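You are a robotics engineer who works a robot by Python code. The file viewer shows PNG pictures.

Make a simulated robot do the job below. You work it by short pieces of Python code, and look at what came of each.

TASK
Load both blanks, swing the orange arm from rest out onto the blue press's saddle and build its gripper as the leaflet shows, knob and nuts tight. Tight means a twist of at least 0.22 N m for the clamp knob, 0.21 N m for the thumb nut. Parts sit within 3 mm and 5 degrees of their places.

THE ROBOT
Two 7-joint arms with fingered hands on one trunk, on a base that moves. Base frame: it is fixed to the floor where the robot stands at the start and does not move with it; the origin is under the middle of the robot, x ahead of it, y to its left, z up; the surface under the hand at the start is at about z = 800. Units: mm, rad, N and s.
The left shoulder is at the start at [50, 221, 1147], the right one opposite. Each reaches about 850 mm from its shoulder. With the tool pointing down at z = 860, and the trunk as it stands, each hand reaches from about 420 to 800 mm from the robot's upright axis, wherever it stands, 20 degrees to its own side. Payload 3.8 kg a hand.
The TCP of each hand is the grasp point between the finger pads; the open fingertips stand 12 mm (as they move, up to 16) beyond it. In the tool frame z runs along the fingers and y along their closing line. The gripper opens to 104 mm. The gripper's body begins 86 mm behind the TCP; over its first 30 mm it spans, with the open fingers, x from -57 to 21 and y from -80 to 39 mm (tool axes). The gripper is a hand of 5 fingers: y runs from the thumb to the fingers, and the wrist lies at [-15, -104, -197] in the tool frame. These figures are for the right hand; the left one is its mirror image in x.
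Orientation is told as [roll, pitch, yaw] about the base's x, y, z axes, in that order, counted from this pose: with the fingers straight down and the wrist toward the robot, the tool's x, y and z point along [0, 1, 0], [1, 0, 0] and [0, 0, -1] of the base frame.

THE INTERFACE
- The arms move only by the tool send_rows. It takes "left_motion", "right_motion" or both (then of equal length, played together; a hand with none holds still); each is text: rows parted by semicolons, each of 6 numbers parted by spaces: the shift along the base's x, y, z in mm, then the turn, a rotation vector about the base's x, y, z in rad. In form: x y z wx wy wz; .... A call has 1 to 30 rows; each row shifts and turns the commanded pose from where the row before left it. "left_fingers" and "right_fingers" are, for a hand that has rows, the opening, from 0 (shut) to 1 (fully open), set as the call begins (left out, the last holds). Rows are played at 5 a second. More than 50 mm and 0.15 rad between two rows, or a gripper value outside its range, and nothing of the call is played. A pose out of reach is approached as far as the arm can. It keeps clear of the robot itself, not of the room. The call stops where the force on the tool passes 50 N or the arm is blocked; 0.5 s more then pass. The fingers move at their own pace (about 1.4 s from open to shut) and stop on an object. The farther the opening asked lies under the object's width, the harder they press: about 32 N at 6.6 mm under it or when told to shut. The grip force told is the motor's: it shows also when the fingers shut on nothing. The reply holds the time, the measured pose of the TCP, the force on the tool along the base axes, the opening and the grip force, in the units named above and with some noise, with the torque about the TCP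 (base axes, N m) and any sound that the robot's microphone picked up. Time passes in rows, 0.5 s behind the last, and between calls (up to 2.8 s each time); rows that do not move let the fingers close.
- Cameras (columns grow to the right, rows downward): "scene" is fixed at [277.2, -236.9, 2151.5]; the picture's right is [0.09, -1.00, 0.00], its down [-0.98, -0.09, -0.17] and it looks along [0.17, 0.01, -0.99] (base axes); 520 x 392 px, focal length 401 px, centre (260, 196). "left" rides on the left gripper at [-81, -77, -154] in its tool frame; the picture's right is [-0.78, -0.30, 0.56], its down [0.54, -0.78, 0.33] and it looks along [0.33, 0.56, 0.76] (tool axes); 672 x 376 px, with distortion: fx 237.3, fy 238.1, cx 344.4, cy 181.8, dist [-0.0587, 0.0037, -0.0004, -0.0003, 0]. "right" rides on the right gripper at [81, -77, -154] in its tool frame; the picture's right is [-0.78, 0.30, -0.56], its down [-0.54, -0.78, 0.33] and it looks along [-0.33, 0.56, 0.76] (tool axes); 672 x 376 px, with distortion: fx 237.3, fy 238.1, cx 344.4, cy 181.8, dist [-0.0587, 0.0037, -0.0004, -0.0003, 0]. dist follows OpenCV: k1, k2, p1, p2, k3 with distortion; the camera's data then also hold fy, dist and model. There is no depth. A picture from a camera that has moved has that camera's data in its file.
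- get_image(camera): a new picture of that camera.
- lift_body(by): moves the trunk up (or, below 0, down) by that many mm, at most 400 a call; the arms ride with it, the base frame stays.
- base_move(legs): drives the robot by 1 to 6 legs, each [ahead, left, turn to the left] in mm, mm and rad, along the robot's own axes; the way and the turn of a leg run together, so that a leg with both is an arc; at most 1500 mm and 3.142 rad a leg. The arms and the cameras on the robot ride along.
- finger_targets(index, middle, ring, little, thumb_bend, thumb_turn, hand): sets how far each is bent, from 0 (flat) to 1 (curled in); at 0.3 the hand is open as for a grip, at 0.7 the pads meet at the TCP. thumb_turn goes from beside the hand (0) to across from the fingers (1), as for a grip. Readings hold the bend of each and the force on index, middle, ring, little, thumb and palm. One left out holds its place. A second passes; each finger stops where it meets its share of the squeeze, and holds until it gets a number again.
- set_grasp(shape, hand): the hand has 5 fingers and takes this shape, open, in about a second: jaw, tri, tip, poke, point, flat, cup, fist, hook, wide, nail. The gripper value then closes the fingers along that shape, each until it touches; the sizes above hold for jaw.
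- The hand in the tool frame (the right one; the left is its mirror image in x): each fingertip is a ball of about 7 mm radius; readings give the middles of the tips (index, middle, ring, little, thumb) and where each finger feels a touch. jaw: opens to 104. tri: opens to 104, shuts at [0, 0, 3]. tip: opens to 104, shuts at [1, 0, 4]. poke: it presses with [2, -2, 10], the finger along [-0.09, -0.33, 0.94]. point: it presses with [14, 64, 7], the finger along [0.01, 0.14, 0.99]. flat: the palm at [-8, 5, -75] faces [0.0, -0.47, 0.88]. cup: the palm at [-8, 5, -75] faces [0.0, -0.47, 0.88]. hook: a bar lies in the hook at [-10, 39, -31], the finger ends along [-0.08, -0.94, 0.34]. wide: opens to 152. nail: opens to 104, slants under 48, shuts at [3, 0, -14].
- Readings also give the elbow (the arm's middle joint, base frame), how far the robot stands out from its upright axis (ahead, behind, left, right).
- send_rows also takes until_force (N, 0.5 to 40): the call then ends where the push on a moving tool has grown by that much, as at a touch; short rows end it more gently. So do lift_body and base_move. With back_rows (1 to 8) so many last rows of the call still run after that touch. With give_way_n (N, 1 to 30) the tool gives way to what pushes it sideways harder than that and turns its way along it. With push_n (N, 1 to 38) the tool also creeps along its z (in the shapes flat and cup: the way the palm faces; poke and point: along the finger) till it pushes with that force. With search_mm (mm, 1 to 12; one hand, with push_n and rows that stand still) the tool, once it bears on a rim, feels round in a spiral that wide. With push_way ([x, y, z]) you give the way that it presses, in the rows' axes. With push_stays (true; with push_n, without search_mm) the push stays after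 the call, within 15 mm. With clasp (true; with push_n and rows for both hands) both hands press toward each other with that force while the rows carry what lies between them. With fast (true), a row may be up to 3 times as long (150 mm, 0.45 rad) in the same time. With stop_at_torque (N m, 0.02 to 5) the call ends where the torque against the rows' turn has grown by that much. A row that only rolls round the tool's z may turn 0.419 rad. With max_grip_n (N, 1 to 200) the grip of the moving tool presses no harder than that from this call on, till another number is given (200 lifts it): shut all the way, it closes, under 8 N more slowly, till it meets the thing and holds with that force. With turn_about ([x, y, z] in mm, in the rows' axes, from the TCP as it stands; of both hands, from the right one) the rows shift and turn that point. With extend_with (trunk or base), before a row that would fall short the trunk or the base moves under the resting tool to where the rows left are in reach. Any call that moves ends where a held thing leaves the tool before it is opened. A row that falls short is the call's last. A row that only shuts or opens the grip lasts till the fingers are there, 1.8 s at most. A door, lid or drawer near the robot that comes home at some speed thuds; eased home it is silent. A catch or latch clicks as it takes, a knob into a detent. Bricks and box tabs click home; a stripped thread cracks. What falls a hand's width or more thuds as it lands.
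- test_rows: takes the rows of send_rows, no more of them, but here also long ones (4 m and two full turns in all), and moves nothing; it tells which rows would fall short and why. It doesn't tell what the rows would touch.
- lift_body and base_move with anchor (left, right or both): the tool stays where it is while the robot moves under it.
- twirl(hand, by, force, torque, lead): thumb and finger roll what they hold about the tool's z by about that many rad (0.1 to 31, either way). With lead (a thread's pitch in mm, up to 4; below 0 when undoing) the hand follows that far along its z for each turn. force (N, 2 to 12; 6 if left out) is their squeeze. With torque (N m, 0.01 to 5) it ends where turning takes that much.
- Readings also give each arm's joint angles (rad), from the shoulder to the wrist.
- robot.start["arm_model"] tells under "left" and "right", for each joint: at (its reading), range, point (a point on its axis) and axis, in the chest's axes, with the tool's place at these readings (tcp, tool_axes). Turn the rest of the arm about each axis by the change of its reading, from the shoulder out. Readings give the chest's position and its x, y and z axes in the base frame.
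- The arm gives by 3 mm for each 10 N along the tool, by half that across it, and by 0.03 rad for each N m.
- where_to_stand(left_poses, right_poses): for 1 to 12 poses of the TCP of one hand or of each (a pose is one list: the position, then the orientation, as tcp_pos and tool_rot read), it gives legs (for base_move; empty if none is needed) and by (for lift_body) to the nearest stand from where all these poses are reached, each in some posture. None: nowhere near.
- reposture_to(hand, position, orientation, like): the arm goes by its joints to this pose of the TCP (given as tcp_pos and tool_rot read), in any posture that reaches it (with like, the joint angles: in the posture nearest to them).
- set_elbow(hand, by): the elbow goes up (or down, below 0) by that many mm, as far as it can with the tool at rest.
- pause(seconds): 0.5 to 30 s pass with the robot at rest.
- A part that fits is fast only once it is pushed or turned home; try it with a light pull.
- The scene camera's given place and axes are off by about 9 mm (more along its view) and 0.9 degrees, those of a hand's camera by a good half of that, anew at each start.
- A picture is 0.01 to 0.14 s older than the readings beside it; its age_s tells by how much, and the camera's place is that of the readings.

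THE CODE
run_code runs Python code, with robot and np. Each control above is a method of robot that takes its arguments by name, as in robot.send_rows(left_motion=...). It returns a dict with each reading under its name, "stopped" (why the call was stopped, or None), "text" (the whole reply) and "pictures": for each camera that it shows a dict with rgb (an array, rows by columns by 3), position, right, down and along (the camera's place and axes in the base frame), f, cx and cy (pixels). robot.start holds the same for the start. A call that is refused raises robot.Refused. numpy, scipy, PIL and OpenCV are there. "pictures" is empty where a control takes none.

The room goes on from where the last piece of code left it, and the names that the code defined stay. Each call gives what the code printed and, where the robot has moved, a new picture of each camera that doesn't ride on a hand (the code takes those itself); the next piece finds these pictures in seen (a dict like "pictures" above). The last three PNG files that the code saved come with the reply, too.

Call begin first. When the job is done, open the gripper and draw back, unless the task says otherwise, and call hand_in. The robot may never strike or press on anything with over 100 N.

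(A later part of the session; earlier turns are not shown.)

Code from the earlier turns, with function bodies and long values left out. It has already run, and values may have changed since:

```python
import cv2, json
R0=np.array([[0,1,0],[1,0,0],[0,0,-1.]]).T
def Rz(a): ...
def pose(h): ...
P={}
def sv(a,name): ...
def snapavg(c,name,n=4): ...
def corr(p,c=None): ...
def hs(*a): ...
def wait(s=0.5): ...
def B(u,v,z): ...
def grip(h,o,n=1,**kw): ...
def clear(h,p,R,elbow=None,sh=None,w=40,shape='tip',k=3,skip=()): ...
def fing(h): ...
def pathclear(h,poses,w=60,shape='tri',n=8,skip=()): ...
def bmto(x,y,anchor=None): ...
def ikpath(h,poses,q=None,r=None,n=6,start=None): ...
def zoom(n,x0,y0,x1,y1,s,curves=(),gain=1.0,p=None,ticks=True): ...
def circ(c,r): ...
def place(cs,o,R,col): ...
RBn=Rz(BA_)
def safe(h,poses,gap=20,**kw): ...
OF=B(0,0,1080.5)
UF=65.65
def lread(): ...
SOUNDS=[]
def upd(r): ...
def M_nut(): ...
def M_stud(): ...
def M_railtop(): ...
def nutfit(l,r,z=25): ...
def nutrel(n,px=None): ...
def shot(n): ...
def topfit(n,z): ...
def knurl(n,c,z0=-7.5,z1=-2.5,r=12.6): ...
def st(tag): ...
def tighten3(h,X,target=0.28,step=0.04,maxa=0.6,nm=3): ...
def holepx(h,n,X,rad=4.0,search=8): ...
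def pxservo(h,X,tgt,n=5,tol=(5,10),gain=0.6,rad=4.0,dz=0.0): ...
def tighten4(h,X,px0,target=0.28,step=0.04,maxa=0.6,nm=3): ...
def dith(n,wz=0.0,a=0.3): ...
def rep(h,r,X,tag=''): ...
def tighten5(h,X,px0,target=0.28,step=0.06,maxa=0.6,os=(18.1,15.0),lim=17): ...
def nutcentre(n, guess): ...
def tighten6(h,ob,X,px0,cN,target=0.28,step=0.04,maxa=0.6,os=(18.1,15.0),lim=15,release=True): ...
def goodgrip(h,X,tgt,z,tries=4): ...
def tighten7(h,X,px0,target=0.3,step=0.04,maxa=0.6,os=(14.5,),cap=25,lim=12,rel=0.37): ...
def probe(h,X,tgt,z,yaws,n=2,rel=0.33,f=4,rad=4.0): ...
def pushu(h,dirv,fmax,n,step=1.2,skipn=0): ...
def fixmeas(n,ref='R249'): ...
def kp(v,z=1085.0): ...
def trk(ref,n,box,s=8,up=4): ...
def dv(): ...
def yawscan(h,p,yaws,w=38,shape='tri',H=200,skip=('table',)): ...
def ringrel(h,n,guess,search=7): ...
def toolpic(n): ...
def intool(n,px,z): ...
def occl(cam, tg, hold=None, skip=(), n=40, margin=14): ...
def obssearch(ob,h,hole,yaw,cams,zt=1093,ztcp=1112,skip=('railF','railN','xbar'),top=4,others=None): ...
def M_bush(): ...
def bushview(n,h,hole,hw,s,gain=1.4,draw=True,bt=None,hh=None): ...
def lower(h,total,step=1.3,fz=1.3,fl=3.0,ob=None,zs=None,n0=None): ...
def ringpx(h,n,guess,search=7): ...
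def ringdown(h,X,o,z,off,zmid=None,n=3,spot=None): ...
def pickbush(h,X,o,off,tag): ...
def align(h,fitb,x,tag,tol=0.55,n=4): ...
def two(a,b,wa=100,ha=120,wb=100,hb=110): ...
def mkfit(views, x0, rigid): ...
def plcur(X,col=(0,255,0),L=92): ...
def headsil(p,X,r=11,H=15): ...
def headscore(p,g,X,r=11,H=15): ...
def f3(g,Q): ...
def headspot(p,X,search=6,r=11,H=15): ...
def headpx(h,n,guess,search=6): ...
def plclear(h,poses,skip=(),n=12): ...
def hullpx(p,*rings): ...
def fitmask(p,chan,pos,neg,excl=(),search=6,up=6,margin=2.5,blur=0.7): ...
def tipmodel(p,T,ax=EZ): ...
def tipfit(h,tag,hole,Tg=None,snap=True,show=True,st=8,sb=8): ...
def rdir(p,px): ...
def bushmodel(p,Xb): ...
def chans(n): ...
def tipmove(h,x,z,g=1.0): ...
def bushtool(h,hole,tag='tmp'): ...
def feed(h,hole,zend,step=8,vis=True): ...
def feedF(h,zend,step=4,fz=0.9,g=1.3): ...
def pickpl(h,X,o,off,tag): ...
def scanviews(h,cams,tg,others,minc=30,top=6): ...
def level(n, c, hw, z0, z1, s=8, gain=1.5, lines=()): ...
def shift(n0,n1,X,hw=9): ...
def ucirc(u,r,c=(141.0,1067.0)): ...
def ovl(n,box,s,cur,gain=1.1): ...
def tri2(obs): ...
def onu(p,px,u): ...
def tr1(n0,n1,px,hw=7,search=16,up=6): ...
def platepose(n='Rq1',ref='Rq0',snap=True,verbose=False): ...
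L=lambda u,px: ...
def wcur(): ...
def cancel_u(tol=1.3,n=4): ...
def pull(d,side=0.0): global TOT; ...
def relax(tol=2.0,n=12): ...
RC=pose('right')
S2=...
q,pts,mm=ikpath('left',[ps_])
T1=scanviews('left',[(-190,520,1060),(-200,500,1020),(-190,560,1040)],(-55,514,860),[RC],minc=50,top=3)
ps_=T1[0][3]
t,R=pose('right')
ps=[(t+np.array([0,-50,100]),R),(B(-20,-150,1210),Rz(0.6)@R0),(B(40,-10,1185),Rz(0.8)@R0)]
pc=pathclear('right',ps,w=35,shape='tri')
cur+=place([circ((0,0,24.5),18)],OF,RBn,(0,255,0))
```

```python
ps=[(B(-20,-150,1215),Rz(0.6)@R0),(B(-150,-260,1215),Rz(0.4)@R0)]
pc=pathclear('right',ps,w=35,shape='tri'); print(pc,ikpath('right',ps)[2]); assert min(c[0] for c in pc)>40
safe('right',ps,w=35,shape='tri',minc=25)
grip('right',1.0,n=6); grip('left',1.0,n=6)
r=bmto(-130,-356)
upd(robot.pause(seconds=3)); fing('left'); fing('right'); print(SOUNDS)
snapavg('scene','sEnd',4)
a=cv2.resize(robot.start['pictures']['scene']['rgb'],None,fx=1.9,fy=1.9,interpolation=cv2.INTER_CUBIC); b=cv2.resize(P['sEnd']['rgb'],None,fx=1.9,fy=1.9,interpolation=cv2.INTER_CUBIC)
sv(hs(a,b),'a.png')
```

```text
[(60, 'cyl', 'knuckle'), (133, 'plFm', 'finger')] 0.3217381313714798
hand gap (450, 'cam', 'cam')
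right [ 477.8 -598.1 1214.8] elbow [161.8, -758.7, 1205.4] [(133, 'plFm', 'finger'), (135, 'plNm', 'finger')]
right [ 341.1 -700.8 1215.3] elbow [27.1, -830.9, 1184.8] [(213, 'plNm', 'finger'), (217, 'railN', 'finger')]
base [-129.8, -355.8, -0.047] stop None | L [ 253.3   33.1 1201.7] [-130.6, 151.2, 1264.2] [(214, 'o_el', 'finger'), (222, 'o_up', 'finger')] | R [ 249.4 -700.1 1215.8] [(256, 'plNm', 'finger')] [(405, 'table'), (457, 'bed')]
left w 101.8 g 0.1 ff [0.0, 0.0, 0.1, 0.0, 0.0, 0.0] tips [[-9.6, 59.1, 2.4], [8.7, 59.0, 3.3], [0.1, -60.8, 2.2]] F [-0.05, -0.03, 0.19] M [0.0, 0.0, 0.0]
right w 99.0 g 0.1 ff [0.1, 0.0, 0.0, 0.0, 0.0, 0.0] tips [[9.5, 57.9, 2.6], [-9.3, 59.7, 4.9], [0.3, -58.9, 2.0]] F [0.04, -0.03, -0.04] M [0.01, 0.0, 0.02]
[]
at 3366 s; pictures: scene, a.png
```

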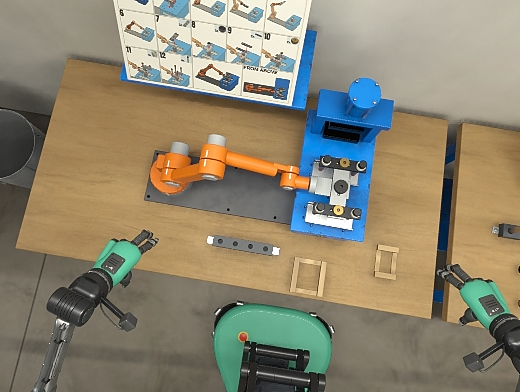

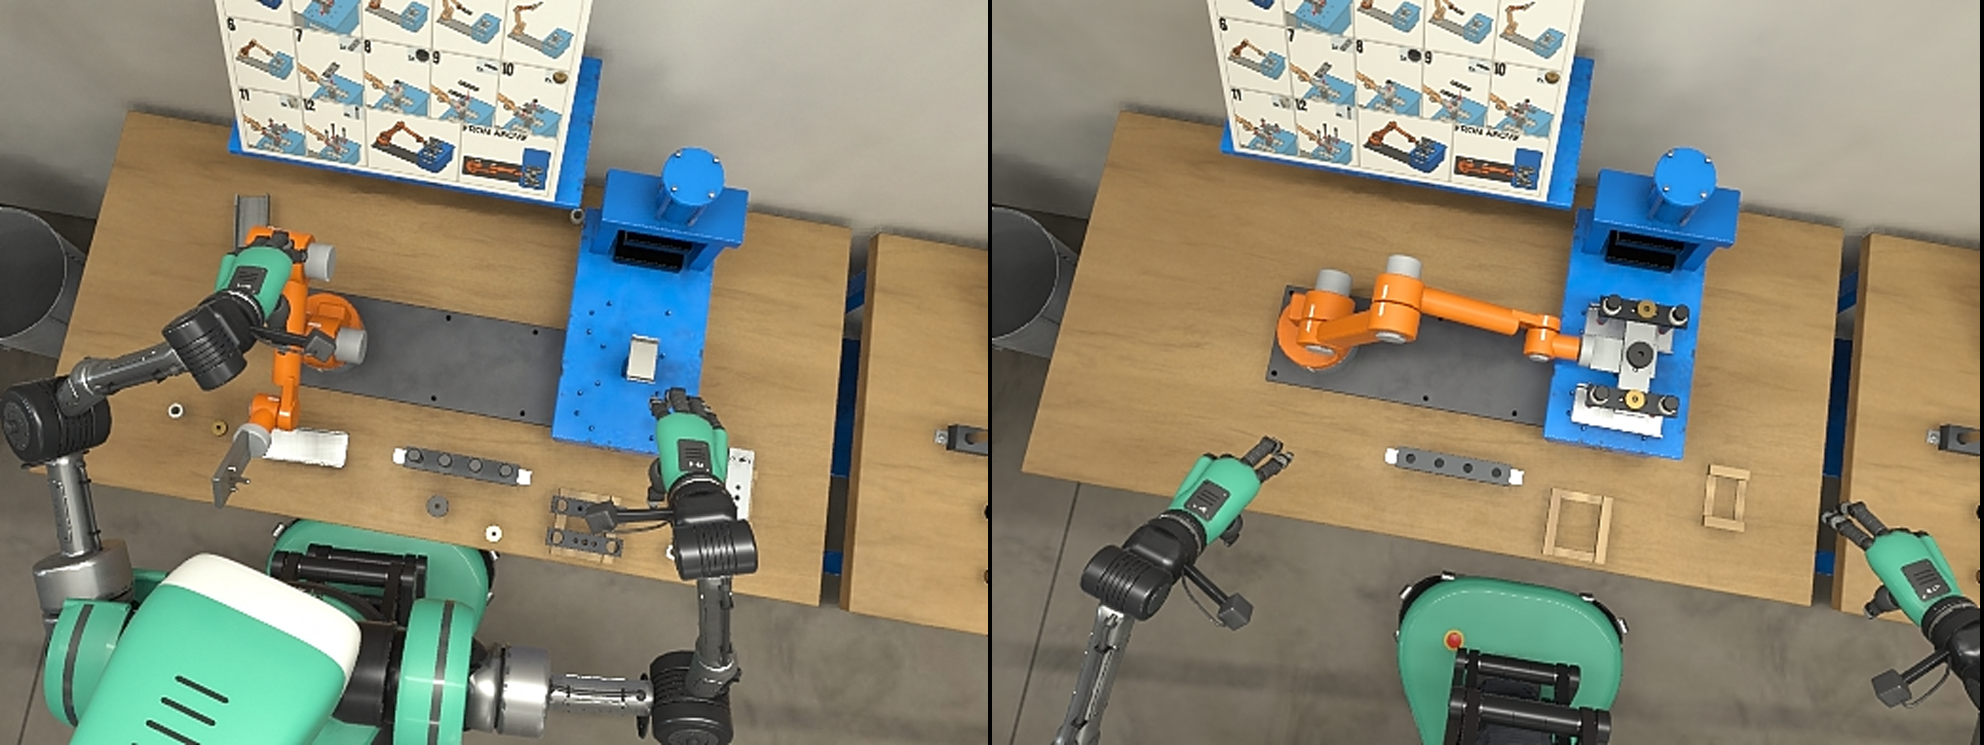

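Request:
hand_in()

```text
Handed in.
```

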